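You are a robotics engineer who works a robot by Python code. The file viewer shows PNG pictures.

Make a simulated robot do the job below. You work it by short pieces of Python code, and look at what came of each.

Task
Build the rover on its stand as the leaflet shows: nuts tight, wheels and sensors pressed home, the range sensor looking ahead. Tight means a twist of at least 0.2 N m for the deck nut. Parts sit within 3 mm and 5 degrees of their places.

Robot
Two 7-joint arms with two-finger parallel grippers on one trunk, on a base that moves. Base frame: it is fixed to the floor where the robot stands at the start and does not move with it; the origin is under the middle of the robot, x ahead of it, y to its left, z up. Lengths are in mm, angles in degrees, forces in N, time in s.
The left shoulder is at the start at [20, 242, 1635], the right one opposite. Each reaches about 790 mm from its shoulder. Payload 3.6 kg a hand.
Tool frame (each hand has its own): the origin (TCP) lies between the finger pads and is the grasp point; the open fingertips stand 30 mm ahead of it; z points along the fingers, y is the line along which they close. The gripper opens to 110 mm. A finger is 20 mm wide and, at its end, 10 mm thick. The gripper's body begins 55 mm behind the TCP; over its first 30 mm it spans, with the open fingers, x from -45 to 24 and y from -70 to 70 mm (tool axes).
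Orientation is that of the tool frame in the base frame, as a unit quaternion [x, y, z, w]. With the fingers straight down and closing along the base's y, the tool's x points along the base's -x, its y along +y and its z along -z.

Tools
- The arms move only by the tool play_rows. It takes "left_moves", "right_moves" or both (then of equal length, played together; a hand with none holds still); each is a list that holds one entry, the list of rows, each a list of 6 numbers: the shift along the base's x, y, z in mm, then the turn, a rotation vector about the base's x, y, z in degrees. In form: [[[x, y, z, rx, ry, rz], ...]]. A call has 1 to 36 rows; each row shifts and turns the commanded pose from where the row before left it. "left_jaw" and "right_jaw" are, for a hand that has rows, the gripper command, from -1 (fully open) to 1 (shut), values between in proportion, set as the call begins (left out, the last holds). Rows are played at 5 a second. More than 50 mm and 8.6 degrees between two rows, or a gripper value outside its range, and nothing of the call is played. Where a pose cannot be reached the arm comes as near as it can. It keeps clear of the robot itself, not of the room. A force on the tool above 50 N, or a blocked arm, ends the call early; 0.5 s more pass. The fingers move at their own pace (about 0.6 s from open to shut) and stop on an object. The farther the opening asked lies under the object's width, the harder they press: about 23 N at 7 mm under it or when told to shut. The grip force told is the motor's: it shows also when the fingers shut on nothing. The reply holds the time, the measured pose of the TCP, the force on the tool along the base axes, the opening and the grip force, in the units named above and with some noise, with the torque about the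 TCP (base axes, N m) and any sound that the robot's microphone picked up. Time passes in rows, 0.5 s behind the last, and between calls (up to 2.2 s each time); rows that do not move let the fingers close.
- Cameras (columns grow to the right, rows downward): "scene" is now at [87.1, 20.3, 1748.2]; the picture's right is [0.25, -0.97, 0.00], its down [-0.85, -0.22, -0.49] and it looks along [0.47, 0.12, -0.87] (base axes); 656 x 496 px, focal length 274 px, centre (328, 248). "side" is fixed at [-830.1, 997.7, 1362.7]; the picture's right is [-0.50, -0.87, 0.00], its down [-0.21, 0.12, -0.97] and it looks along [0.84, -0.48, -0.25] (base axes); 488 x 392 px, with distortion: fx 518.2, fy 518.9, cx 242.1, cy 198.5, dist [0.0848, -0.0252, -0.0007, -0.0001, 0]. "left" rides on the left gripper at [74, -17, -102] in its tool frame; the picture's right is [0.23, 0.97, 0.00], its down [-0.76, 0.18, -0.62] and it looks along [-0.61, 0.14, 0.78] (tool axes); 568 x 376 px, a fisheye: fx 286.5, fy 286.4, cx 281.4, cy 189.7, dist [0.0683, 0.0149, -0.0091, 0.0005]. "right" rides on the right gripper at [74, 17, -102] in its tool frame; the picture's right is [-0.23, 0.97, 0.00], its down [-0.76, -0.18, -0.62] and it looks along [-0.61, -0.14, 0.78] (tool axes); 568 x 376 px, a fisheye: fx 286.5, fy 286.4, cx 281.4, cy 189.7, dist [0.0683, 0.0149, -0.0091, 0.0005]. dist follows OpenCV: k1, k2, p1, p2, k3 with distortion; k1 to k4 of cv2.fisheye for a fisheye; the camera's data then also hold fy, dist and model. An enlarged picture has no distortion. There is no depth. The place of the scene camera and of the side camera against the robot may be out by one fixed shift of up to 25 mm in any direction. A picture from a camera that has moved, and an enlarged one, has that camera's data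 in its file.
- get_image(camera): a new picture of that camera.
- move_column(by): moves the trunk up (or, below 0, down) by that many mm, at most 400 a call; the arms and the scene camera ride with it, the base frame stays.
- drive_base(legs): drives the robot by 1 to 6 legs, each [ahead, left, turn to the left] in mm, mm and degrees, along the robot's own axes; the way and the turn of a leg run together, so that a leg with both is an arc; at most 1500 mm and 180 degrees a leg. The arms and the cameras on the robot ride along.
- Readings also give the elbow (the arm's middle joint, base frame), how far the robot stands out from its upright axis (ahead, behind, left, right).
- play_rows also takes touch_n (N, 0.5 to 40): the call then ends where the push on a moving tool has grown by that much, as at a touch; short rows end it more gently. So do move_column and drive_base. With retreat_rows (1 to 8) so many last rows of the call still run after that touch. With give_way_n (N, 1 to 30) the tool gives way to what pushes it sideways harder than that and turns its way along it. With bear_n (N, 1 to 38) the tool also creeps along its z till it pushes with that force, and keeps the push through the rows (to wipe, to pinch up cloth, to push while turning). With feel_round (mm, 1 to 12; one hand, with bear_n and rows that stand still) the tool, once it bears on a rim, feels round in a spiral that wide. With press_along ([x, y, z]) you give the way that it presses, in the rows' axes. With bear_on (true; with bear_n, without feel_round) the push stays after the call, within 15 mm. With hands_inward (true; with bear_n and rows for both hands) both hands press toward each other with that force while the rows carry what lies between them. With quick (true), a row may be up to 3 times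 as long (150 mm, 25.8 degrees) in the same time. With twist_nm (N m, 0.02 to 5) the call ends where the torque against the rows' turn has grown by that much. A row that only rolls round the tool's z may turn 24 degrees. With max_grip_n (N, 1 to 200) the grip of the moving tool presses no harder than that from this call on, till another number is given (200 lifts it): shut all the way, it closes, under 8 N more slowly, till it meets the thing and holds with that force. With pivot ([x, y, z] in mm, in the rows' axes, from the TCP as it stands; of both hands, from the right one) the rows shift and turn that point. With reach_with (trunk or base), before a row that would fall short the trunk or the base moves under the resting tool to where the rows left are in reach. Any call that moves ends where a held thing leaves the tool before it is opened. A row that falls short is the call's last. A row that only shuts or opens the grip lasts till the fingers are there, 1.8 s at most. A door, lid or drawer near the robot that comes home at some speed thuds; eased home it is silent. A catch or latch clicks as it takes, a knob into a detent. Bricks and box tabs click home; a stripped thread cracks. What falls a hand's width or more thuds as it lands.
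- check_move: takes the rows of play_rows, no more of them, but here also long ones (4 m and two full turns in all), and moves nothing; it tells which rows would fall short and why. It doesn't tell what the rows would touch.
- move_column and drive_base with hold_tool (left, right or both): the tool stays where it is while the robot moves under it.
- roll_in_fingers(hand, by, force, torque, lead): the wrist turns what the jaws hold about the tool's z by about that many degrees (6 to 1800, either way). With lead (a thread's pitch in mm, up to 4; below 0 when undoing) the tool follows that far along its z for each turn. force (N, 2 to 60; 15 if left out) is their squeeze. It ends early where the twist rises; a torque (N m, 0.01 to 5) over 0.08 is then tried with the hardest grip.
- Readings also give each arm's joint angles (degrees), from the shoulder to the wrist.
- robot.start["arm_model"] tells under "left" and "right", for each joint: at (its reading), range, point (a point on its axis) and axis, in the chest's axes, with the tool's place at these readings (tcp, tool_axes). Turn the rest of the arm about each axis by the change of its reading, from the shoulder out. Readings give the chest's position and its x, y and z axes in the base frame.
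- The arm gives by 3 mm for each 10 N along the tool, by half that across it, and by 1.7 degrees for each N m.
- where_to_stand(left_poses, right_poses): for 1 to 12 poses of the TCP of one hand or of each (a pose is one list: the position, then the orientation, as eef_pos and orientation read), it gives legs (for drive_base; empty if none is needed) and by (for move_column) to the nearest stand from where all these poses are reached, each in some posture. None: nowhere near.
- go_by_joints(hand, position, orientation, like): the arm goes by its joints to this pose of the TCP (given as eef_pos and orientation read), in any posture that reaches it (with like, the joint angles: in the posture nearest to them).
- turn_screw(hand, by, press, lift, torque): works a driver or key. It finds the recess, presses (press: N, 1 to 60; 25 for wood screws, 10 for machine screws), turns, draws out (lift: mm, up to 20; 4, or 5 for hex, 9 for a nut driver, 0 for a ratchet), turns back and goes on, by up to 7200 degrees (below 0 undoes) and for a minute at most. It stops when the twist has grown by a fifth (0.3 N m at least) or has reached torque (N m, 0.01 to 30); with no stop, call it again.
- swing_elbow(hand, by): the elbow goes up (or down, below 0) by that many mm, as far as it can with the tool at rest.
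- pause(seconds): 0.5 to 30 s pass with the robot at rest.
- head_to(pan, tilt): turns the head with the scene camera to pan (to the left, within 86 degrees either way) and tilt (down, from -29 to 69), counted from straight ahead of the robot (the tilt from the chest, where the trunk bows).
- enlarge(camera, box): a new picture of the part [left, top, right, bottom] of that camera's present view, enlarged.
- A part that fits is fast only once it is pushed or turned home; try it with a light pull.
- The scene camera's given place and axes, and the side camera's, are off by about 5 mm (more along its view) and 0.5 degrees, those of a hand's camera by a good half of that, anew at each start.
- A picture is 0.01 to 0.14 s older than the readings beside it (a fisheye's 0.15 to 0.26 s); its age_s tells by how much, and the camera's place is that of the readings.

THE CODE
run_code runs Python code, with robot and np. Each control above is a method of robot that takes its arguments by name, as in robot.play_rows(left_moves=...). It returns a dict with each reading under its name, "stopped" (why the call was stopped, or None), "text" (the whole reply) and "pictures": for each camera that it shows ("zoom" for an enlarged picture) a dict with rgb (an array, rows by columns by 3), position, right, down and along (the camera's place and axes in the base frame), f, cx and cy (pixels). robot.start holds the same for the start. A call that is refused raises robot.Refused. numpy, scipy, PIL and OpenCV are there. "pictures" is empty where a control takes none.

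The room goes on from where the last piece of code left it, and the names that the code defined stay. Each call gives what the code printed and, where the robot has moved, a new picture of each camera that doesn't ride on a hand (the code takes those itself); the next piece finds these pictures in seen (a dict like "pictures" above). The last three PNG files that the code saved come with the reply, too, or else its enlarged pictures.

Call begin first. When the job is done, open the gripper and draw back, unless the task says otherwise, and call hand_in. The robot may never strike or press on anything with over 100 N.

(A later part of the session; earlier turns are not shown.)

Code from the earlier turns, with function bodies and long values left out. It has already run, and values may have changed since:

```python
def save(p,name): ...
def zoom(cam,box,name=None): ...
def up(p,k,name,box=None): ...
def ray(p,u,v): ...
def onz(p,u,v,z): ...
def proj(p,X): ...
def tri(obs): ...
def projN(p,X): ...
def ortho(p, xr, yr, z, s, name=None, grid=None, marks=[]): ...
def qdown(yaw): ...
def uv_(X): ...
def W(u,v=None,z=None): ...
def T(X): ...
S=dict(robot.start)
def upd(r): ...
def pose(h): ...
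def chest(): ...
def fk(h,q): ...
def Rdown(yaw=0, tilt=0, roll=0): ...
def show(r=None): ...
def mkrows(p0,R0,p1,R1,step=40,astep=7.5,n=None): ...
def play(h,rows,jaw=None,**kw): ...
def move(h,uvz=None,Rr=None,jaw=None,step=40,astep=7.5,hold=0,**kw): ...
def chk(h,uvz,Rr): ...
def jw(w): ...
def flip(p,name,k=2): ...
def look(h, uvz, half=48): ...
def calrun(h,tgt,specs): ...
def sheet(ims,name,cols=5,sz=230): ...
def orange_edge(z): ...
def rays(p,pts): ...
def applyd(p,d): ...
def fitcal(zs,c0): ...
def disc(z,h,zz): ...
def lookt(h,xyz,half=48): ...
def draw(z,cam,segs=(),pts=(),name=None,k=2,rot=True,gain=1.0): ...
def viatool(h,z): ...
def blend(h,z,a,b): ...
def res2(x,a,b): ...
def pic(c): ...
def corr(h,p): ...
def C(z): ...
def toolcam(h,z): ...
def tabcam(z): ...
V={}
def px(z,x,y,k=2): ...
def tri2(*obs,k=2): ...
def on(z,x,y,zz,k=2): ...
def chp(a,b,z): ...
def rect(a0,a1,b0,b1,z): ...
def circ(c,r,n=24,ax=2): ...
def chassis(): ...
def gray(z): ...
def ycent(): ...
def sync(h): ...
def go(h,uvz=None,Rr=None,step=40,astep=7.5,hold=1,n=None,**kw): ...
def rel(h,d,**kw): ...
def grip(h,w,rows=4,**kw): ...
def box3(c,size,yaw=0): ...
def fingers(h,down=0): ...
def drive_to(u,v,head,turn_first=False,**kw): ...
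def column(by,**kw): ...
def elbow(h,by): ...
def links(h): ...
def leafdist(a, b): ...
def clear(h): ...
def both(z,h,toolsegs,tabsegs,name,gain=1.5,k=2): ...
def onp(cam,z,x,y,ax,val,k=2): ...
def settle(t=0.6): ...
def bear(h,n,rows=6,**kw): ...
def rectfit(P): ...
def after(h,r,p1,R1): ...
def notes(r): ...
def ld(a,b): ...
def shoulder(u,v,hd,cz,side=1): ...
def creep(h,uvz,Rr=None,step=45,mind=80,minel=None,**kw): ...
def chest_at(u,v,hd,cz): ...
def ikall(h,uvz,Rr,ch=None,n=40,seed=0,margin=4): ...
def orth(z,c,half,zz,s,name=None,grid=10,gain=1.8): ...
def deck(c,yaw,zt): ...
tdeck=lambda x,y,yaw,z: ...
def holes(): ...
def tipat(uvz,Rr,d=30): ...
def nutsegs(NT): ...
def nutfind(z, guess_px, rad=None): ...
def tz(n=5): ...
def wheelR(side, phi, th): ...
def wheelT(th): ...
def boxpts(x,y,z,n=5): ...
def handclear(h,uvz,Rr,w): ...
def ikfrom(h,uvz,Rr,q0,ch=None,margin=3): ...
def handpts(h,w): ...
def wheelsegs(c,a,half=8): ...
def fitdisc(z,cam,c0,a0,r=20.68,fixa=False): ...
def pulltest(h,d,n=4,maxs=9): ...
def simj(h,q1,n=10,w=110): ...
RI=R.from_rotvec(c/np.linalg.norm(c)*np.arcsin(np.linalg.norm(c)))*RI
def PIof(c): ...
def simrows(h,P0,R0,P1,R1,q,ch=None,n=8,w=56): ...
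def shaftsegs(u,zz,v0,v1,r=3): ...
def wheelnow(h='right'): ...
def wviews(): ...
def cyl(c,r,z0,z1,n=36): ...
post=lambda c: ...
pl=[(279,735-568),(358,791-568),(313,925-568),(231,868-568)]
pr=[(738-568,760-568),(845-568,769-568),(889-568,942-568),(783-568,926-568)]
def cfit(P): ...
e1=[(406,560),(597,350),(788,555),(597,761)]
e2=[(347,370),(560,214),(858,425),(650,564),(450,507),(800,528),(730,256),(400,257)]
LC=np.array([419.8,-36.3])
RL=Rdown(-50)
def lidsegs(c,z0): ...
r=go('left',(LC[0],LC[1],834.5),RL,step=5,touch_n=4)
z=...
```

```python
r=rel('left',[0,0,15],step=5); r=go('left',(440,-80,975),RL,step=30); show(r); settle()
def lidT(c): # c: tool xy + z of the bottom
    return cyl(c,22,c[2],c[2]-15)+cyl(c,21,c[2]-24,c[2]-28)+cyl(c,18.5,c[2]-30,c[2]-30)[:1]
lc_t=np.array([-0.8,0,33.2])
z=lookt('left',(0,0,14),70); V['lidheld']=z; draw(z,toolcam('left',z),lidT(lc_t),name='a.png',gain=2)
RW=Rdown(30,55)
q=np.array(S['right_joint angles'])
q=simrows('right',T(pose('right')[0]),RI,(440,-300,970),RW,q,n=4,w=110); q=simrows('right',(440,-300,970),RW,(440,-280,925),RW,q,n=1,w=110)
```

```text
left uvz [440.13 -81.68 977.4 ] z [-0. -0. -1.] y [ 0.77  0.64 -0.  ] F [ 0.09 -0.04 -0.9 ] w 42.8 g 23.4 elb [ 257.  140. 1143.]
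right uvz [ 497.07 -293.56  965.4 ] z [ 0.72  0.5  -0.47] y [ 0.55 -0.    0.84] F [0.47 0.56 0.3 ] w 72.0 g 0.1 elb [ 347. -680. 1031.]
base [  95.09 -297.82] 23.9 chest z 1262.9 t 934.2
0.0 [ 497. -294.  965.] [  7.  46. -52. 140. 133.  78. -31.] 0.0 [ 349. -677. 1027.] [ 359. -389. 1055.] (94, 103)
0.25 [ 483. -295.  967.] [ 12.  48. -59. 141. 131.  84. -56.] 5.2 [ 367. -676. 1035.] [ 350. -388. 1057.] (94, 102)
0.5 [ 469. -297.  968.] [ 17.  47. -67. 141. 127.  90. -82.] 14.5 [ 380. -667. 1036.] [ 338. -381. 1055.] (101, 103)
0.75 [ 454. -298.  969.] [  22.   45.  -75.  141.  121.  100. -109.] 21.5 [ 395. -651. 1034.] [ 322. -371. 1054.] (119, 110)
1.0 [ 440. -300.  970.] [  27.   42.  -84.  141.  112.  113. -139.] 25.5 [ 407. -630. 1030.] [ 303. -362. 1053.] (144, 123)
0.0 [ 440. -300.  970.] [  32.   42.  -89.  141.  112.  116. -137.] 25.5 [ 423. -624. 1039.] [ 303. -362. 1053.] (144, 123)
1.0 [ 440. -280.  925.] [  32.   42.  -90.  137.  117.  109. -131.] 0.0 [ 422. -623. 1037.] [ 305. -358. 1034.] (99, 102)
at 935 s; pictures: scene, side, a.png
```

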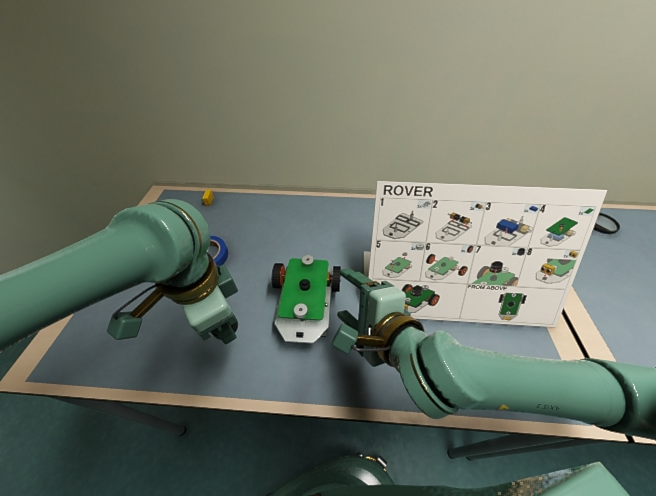

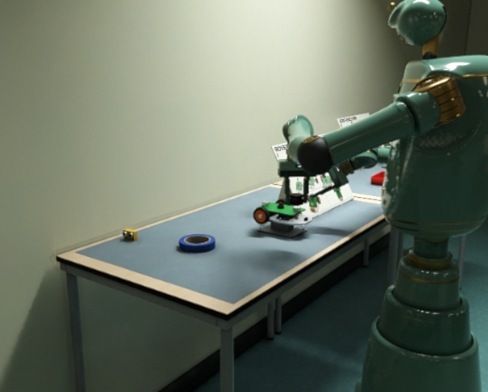

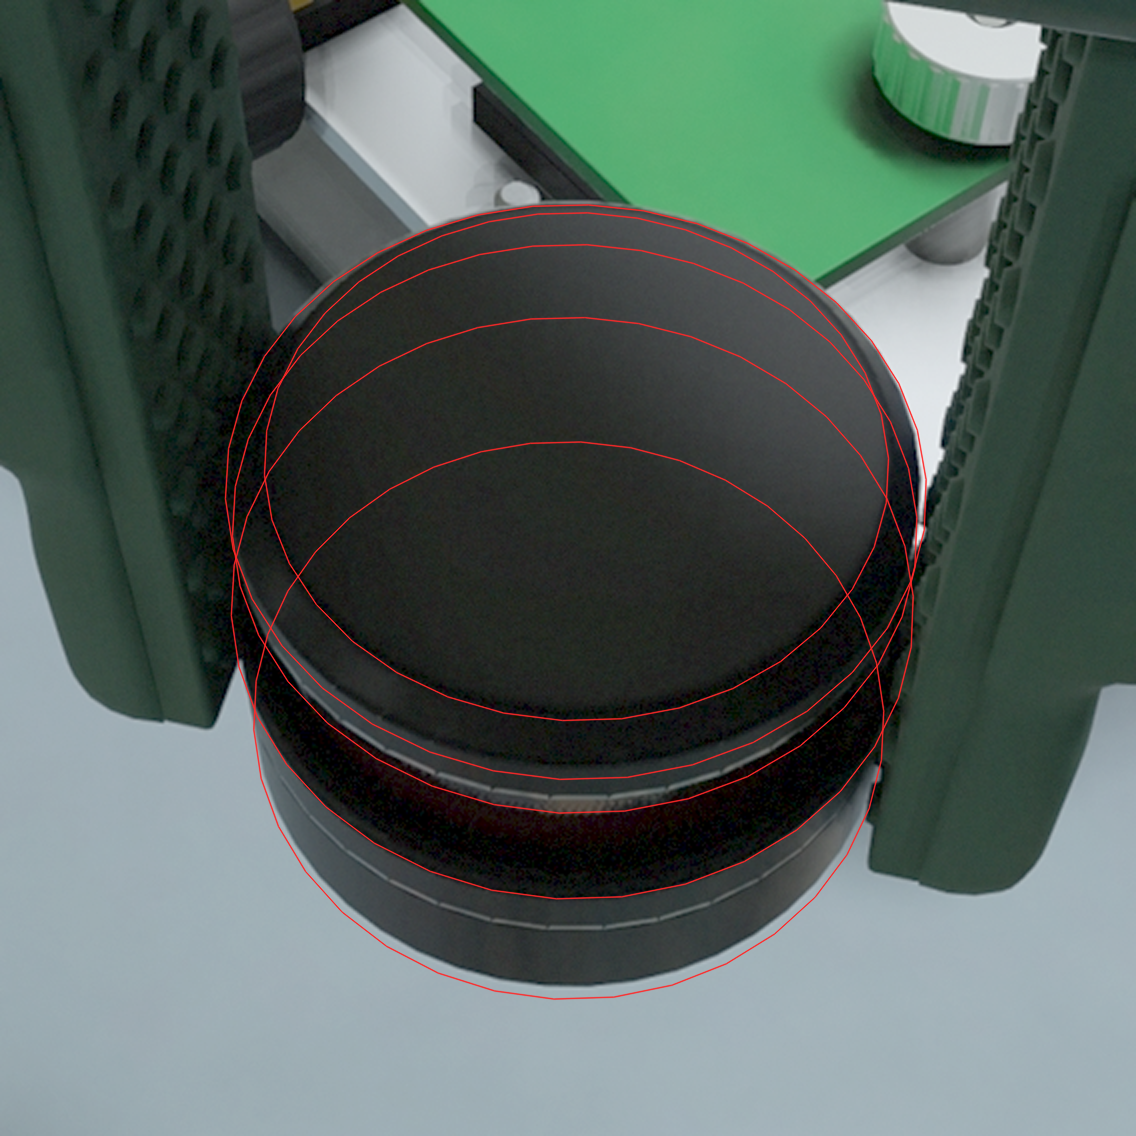

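```python
lc_t=np.array([-1.3,0,33.2])
q=np.array(S['right_joint angles'])
q=simrows('right',T(pose('right')[0]),RI,(470,-295,940),RW,q,n=4,w=72)
print(chk('right',(470,-295,940),RW))
r=go('right',(470,-295,940),RW,step=15,astep=6); show(r); clear('right')
r=go('right',(455,-285,922),RW,step=10,touch_n=5); show(r)
def lidnow():
    P,Rr=pose('left'); return T(P+Rr.apply(lc_t))
r=go('left',np.array([569.6,-197.9,950])-T(RL.apply(lc_t)),RL,step=25); show(r); settle(); c=lidnow(); print(c)
z=look('right',(569.6,-198,925),55); draw(z,tabcam(z),lidsegs(c,c[2])+post((569.6,-197.9)),name='a.png',gain=2); V['lr1']=z
z=look('left',(569.6,-198,915),80); both(z,'left',lidT(lc_t),post((569.6,-197.9)),'b.png',gain=2)
```

```text
0.0 [ 497. -294.  965.] [  7.  46. -52. 140. 133.  78. -31.] 0.0 [ 349. -677. 1027.] [ 359. -389. 1055.] (109, 104)
0.25 [ 490. -294.  959.] [ 12.  48. -59. 140. 133.  82. -55.] 0.0 [ 370. -677. 1038.] [ 356. -389. 1055.] (103, 97)
0.5 [ 484. -294.  953.] [ 18.  49. -65. 140. 132.  87. -80.] 0.0 [ 386. -672. 1044.] [ 352. -385. 1055.] (99, 89)
0.75 [ 477. -295.  946.] [  22.   48.  -72.  140.  130.   94. -106.] 0.0 [ 399. -663. 1047.] [ 344. -379. 1053.] (104, 88)
1.0 [ 470. -295.  940.] [  26.   47.  -78.  139.  125.  100. -133.] 0.0 [ 410. -652. 1046.] [ 335. -373. 1049.] (114, 92)
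every row is in reach
left uvz [440.08 -81.55 977.3 ] z [-0. -0. -1.] y [ 0.77  0.64 -0.  ] F [-0.85  0.05 -0.2 ] w 42.8 g 22.7 elb [ 257.  140. 1143.]
right uvz [ 467.77 -295.94  939.7 ] z [ 0.71  0.41 -0.57] y [-0.5   0.87 -0.  ] F [-0.27  0.12 -0.3 ] w 72.0 g 0.1 elb [ 408. -656. 1050.]
base [  95.09 -297.82] 23.9 chest z 1262.9 t 939.3
right shoulder [ 242. -498. 1261.] elbow [ 410. -654. 1048.] wrist [ 333. -375. 1048.] leaf dist upper/fore/hand 244 244 144 [26.5, 47.5, -78.9, 139.6, 124.9, 100.3, -132.0]
left uvz [440.08 -81.55 977.3 ] z [ 0. -0. -1.] y [ 0.77  0.64 -0.  ] F [ 0.04  0.09 -0.6 ] w 42.8 g 22.4 elb [ 257.  140. 1143.]
right uvz [ 456.06 -285.37  922.2 ] z [ 0.71  0.41 -0.58] y [-0.5   0.86 -0.  ] F [-0.43  1.5   0.6 ] w 72.0 g 0.0 elb [ 401. -642. 1031.]
base [  95.09 -297.82] 23.9 chest z 1262.9 t 940.8
left uvz [ 568.53 -195.77  979.  ] z [-0. -0. -1.] y [ 0.77  0.64 -0.  ] F [-0.48 -0.33 -0.8 ] w 42.8 g 22.7 elb [ 337.  -19. 1160.]
right uvz [ 456.42 -285.53  922.4 ] z [ 0.71  0.41 -0.58] y [-0.5   0.86 -0.  ] F [-0.19  0.3  -0.4 ] w 72.0 g 0.1 elb [ 400. -640. 1035.]
base [  95.09 -297.82] 23.9 chest z 1265.0 t 943.4
[ 569.42 -196.76  945.9 ]
at 944 s; pictures: scene, side, a.png, b.png
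```

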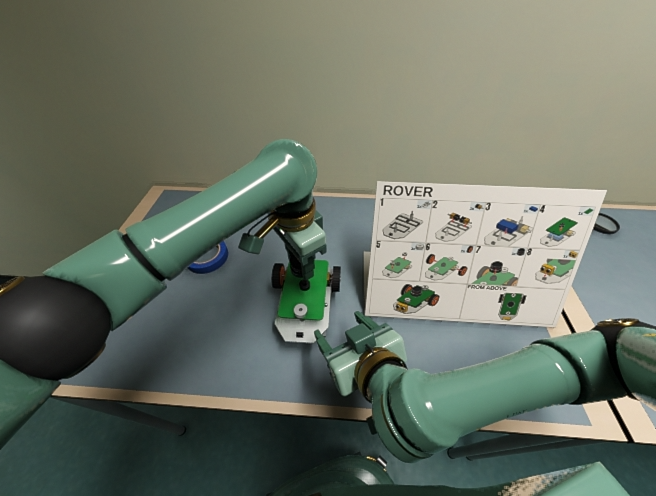

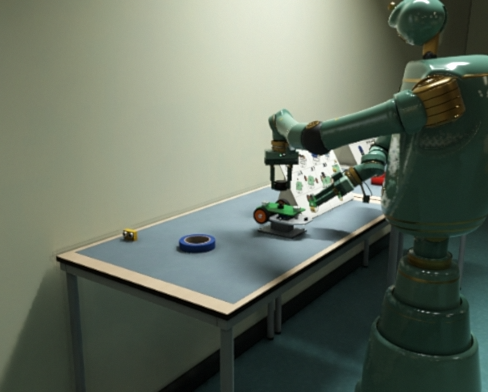

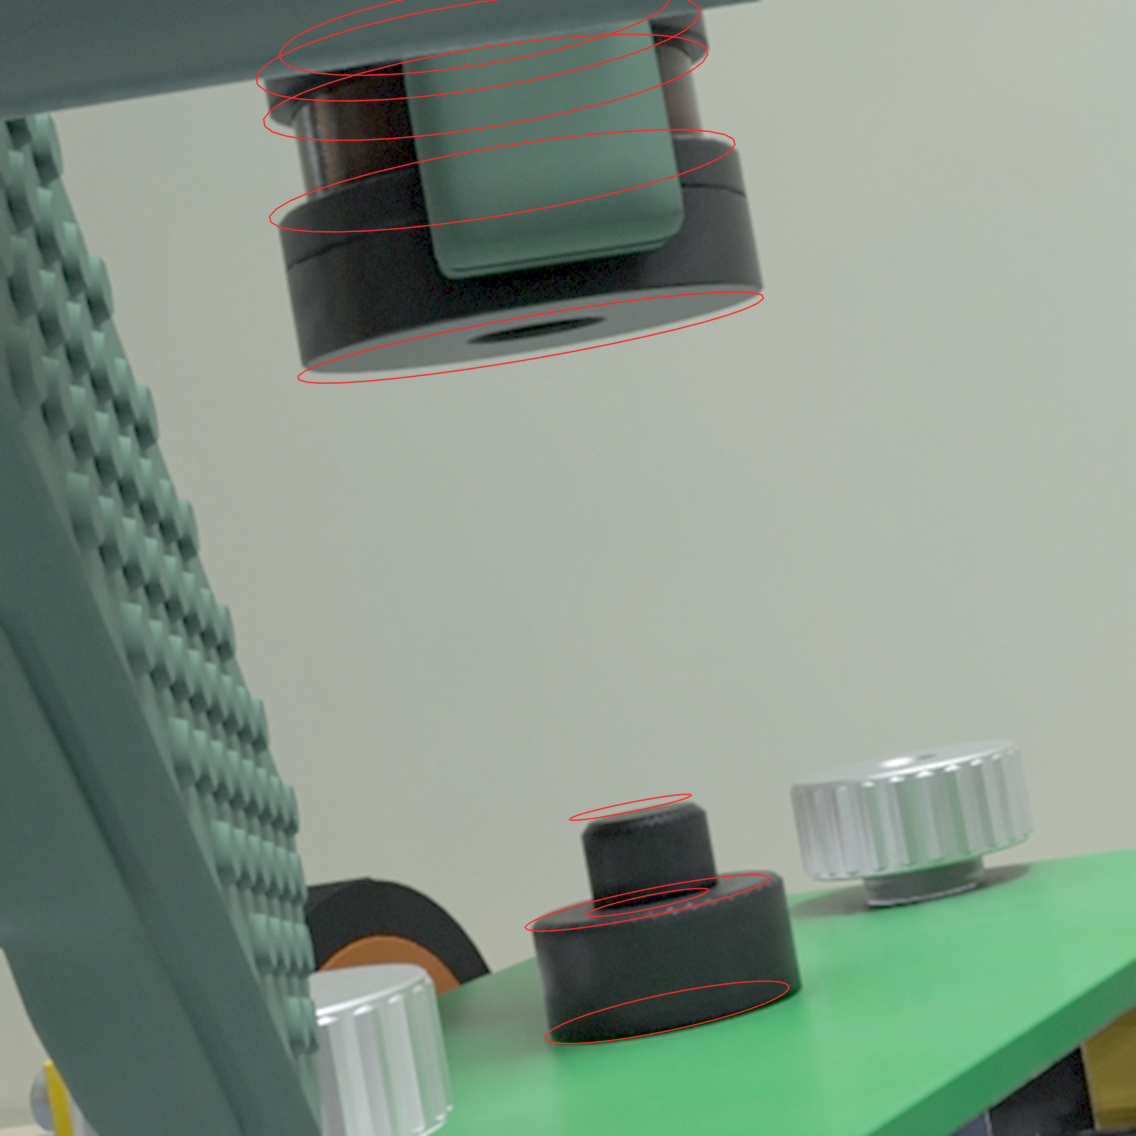

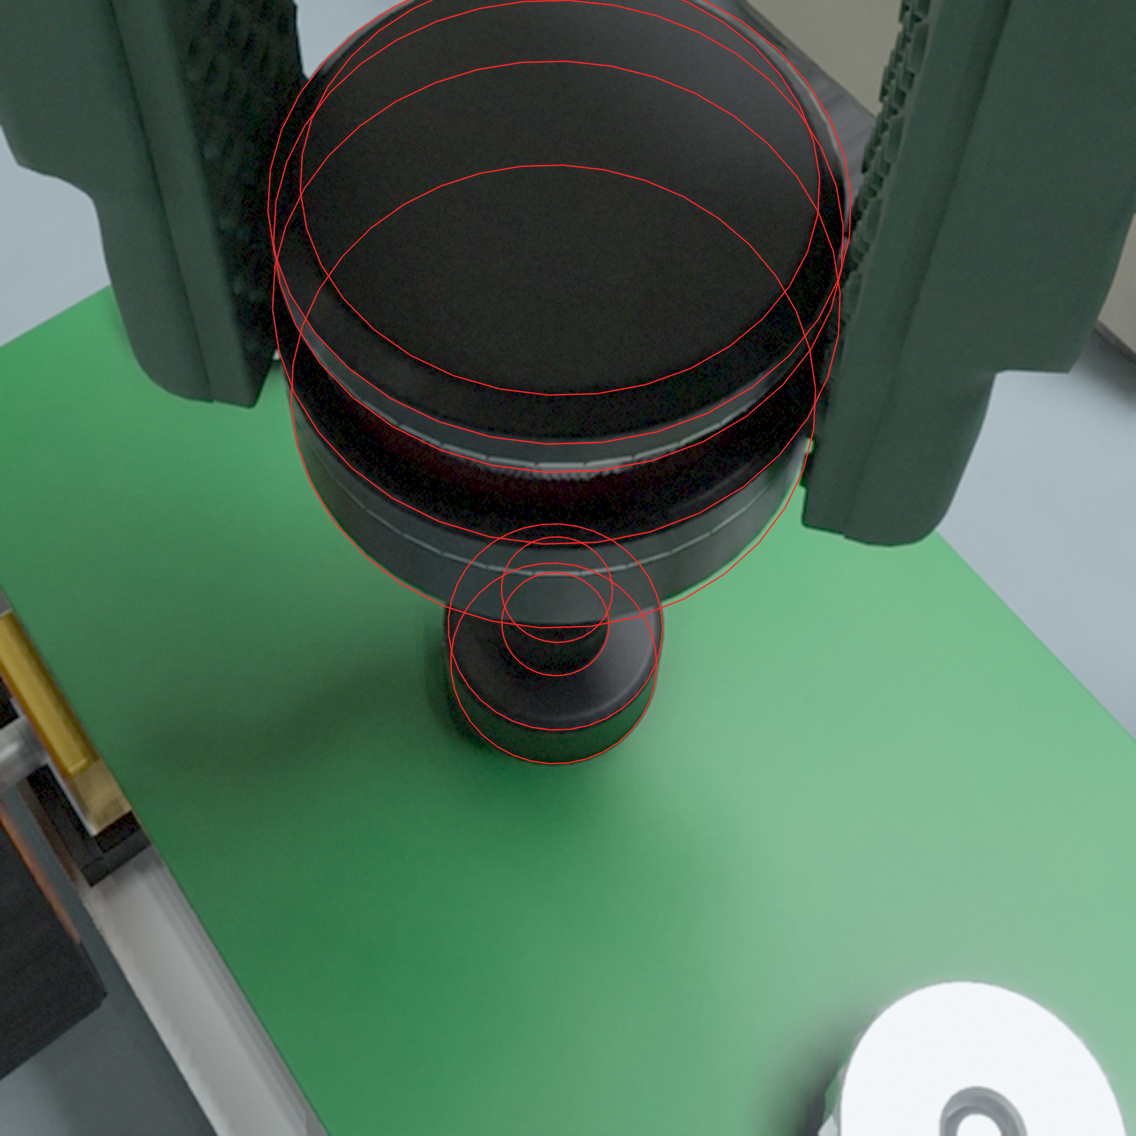

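```python
PT=np.array([569.9,-198.3])
r=go('left',np.r_[PT,905]-T(RL.apply(lc_t)),RL,step=6,touch_n=4); settle(); c=lidnow(); print(c,T(S['left_contact_force']))
def lview(name='a.png'):
    c=lidnow(); z=look('right',(569.6,-198,903),36); draw(z,tabcam(z),lidsegs(c,c[2])[:1]+post((569.6,-197.9)),name=name,gain=2); return z
z=lview()
```

```text
[ 570.89 -198.68  904.7 ] [-0.31  0.03 -0.1 ]
at 947 s; pictures: scene, side, a.png
```

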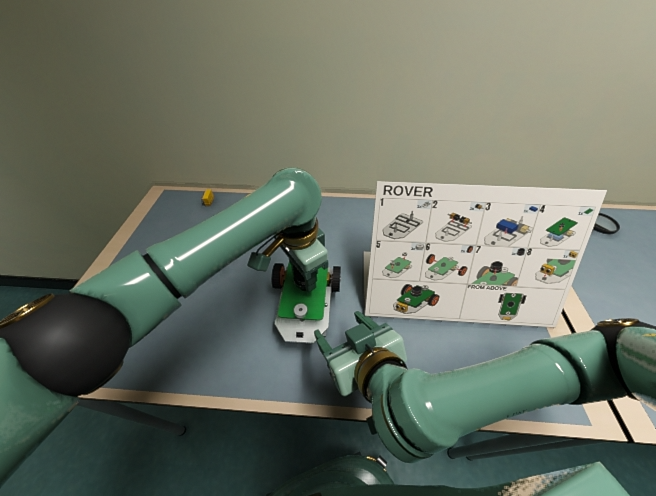

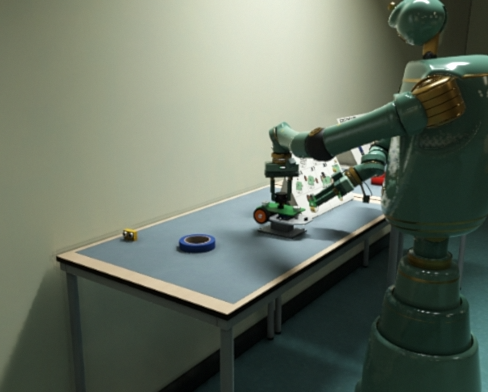

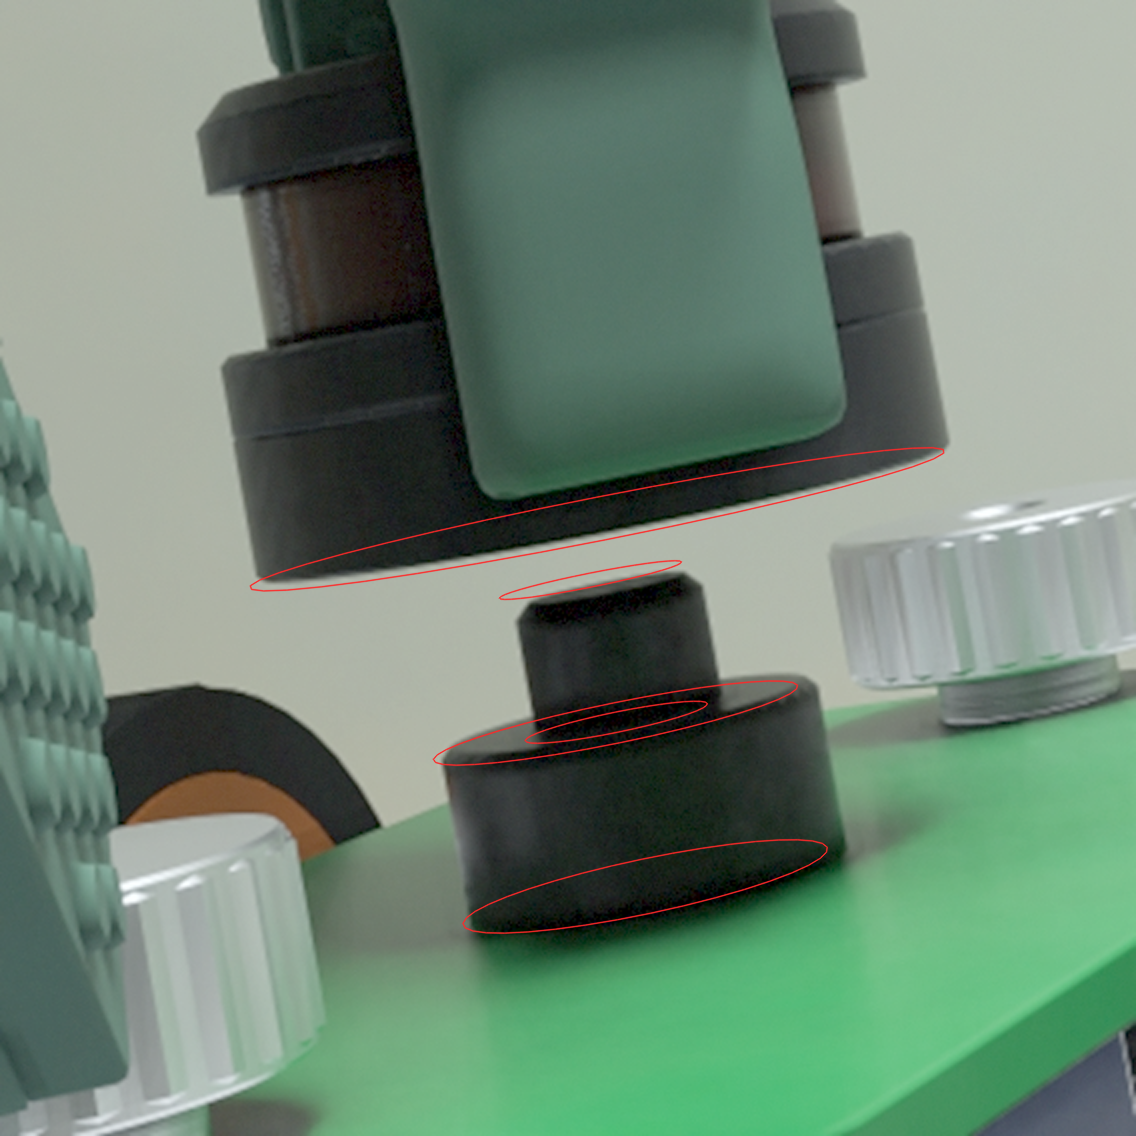

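```python
r=go('left',np.r_[PT,892.5]-T(RL.apply(lc_t)),RL,step=1.0,touch_n=4); notes(r); settle(); c=lidnow(); print(c,T(S['left_contact_force']),T(S['left_wrist_torque']))
z=lview()
```

```text
> heard: snap
[ 570.06 -197.53  893.4 ] [1.37 0.37 2.3 ] [-0.06 -0.06  0.04]
at 950 s; pictures: scene, side, a.png
```

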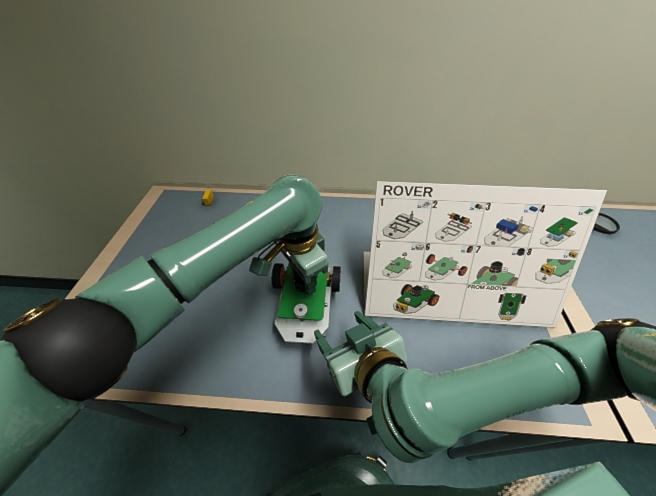

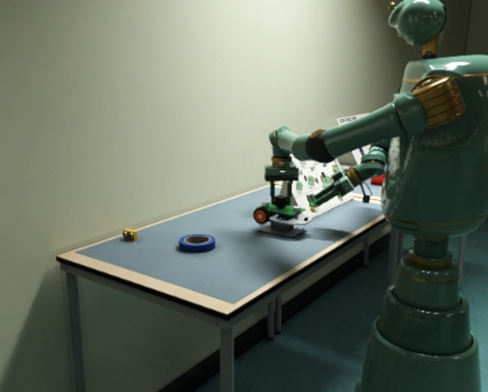

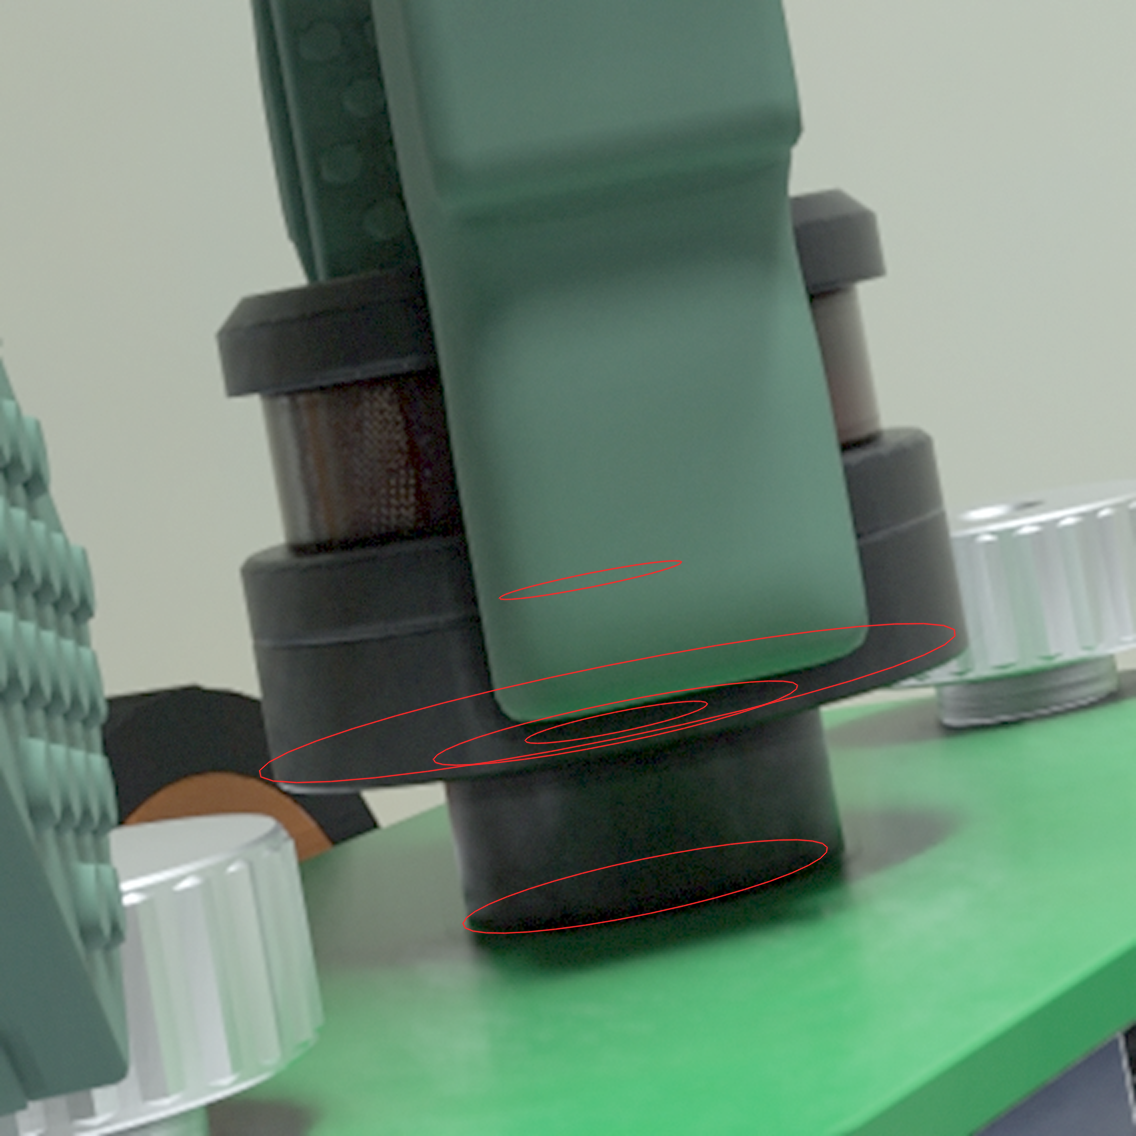

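```python
r=bear('left',12,8); print(lidnow())
z=lview('a.png')
k=pulltest('left',[0,0,0.8],n=1.8,maxs=9); print(lidnow())
z=lview('b.png')
```

```text
bear [ 569.33 -196.67  926.6 ] F [-1.93  2.06 10.5 ] M [-0.1   0.01  0.03] w 42.8
[ 570.15 -197.57  893.4 ]
1 [0. 0. 0.] [-2.06  1.69 11.12]
2 [0. 0. 0.] [-2.39  1.41 11.15]
3 [0. 0. 0.] [-0.32  1.04  7.03]
4 [0. 0. 0.] [ 2.31 -1.15  5.81]
5 [0. 0. 0.] [-1.2   0.6   3.58]
6 [0. 0. 0.] [-0.99  0.52  1.49]
7 [0. 0. 0.] [-1.55  0.25 -1.71]
8 [ 0.09 -0.04  0.  ] [-1.55  0.1  -2.03]
[ 570.14 -197.53  893.39]
at 959 s; pictures: scene, side, a.png, b.png
```

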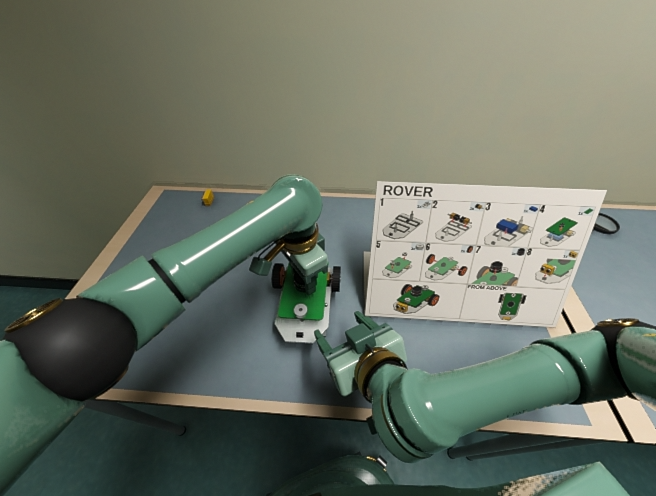

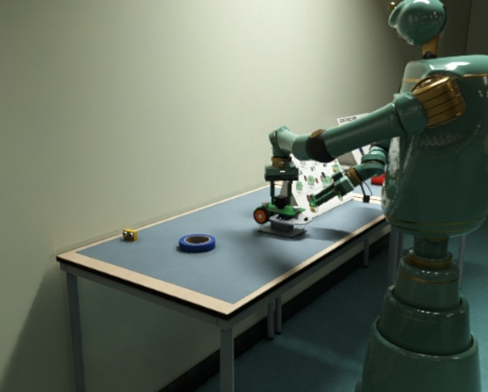

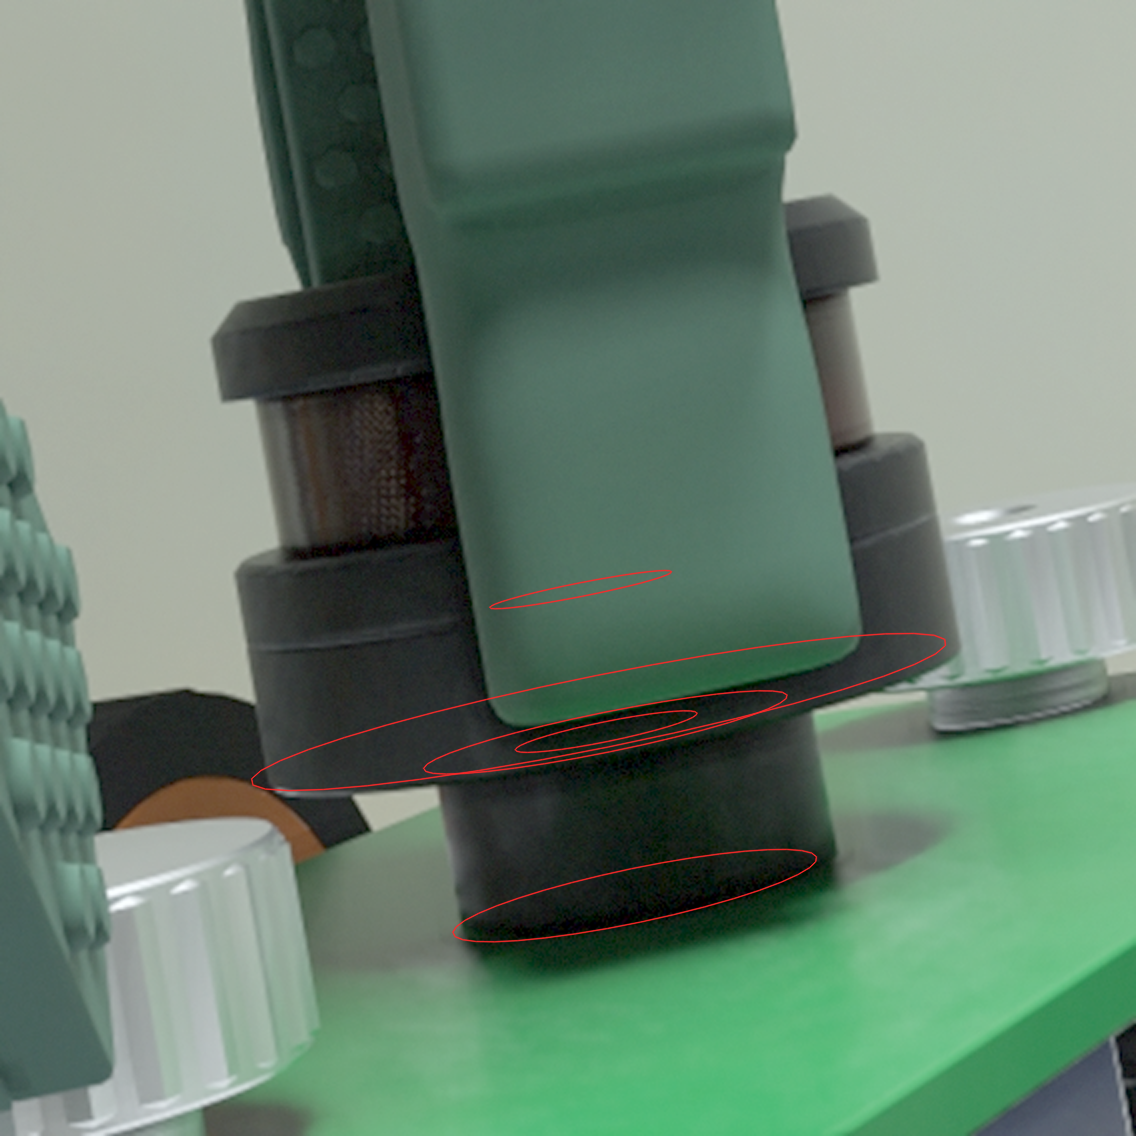

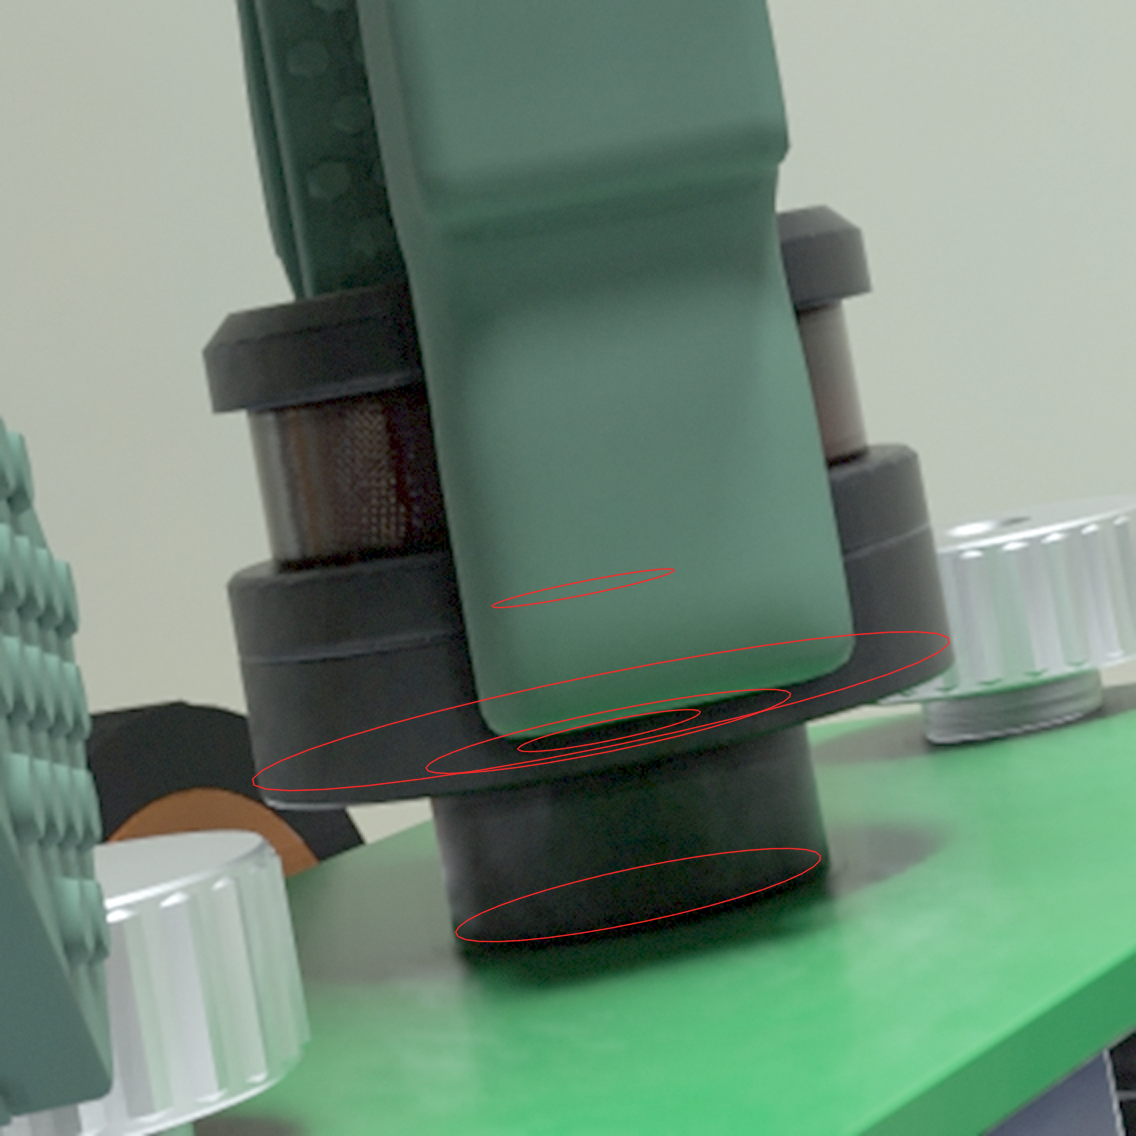

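```python
r=rel('left',[0,0,-0.6],n=1); grip('left',66,rows=6); sync('left')
r=rel('left',[0,0,45],step=6,touch_n=4); show(r); settle()
z=look('right',(569.6,-198,900),50); draw(z,tabcam(z),lidsegs((569.6,-197.9),892),name='a.png',gain=1.6)
r=go('left',(480,-60,1010),Rdown(-40),step=30); show(r)
z1=zoom('scene',[185,175,231,221]); z2=zoom('side',[107,212,153,258])
sheet([z1['rgb'],z2['rgb']],'b.png',2,560)
```

```text
left width 65.8 grip 0.0 F [-0.04 -0.09  0.2 ]
left uvz [ 569.01 -195.65  971.6 ] z [-0.    0.01 -1.  ] y [0.77 0.64 0.  ] F [-0.13 -1.04  0.2 ] w 65.8 g 0.0 elb [ 337.  -22. 1154.]
right uvz [ 456.71 -284.89  921.6 ] z [ 0.71  0.41 -0.58] y [-0.5   0.86 -0.  ] F [0.11 0.5  0.7 ] w 72.0 g 0.0 elb [ 400. -640. 1035.]
base [  95.09 -297.82] 23.9 chest z 1265.8 t 963.6
left off by 5.2 mm 0.2 deg [ 482.44  -55.74 1008.2 ]
left uvz [ 482.44  -55.74 1008.2 ] z [ 0.  0. -1.] y [0.65 0.76 0.  ] F [-0.13 -0.05 -0.4 ] w 65.8 g 0.0 elb [ 270.  137. 1165.]
right uvz [ 456.61 -284.63  921.7 ] z [ 0.71  0.41 -0.58] y [-0.5   0.86 -0.  ] F [ 0.53 -0.78 -0.1 ] w 72.0 g 0.1 elb [ 400. -640. 1035.]
base [  94.99 -297.78] 23.9 chest z 1265.8 t 966.7
at 967 s; pictures: scene, side, a.png, b.png
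```

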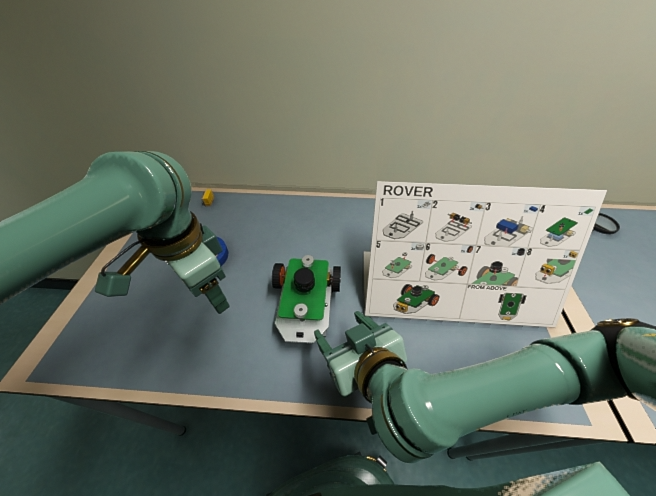

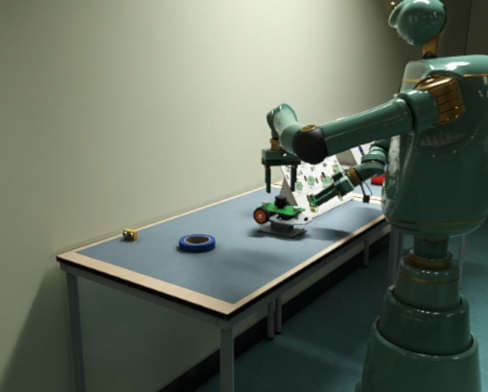

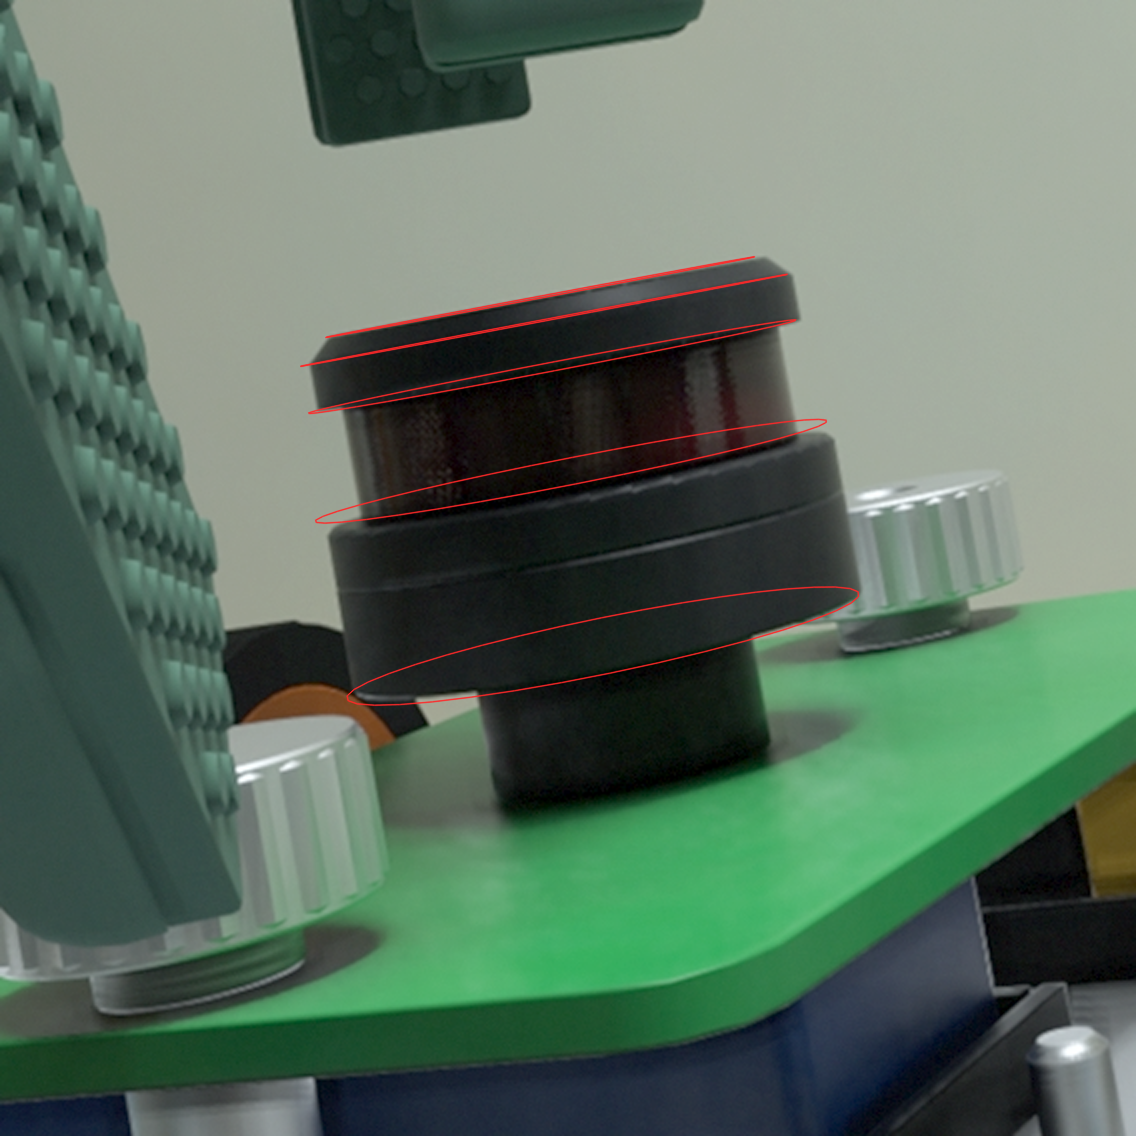

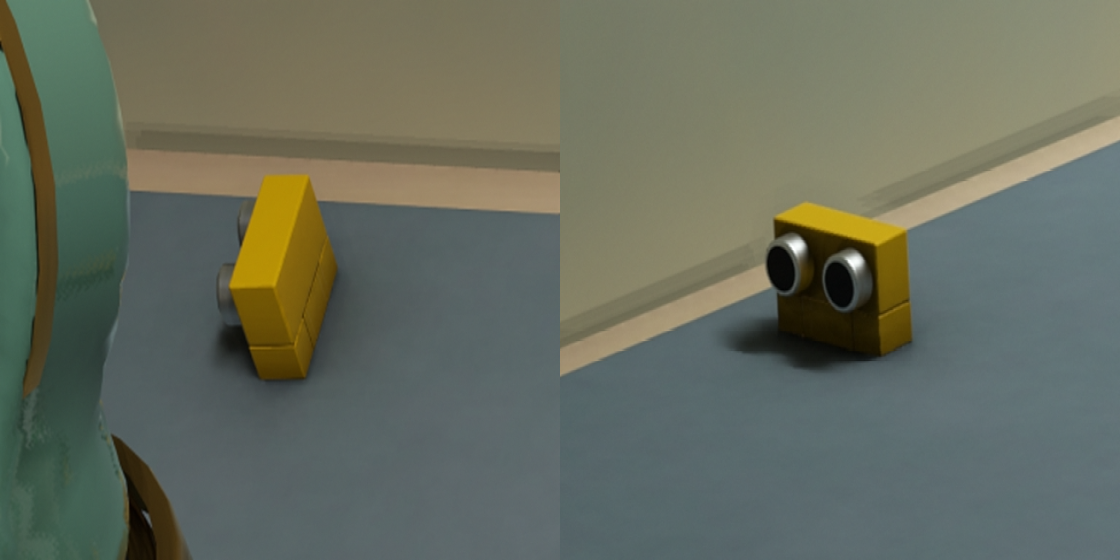

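```python
r=column(90); show(r)
r=drive_to(150,60,24); show(r)
r=drive_to(150,60,-58); show(r)
r=upd(robot.head_to(pan=62,tilt=42))
```

```text
left uvz [ 480.09  -60.28 1099.3 ] z [ 0.01 -0.   -1.  ] y [0.65 0.76 0.  ] F [-0.73  0.33 -0.3 ] w 65.8 g 0.0 elb [ 267.  137. 1319.]
right uvz [ 455.79 -284.26 1011.6 ] z [ 0.71  0.41 -0.58] y [-0.5   0.86 -0.  ] F [ 0.79 -0.68  0.3 ] w 72.0 g 0.0 elb [ 382. -646. 1123.]
base [  95.09 -297.82] 23.9 chest z 1354.3 t 968.3
left uvz [ 527.21  300.77 1099.5 ] z [ 0.01 -0.   -1.  ] y [0.64 0.76 0.01] F [ 0.1  -0.26  0.3 ] w 65.8 g 0.0 elb [ 317.  497. 1320.]
right uvz [ 505.58   77.13 1012.2 ] z [ 0.71  0.41 -0.58] y [-0.5   0.86 -0.  ] F [-0.6  -0.61 -0.3 ] w 72.0 g 0.0 elb [ 433. -287. 1121.]
base [144.29  62.74] 24.0 chest z 1355.5 t 971.3
left uvz [ 459.02 -270.6  1099.8 ] z [ 0.   -0.01 -1.  ] y [ 0.87 -0.49  0.  ] F [-0.78 -0.53  0.4 ] w 65.8 g 0.0 elb [ 610.  -22. 1320.]
right uvz [ 233.31 -291.5  1012.9 ] z [ 0.54 -0.62 -0.57] y [ 0.75  0.66 -0.  ] F [-0.33  0.48  0.6 ] w 72.0 g 0.1 elb [-135. -291. 1121.]
base [153.74  62.58] -54.7 chest z 1354.2 t 975.4
at 977 s; pictures: scene, side
```

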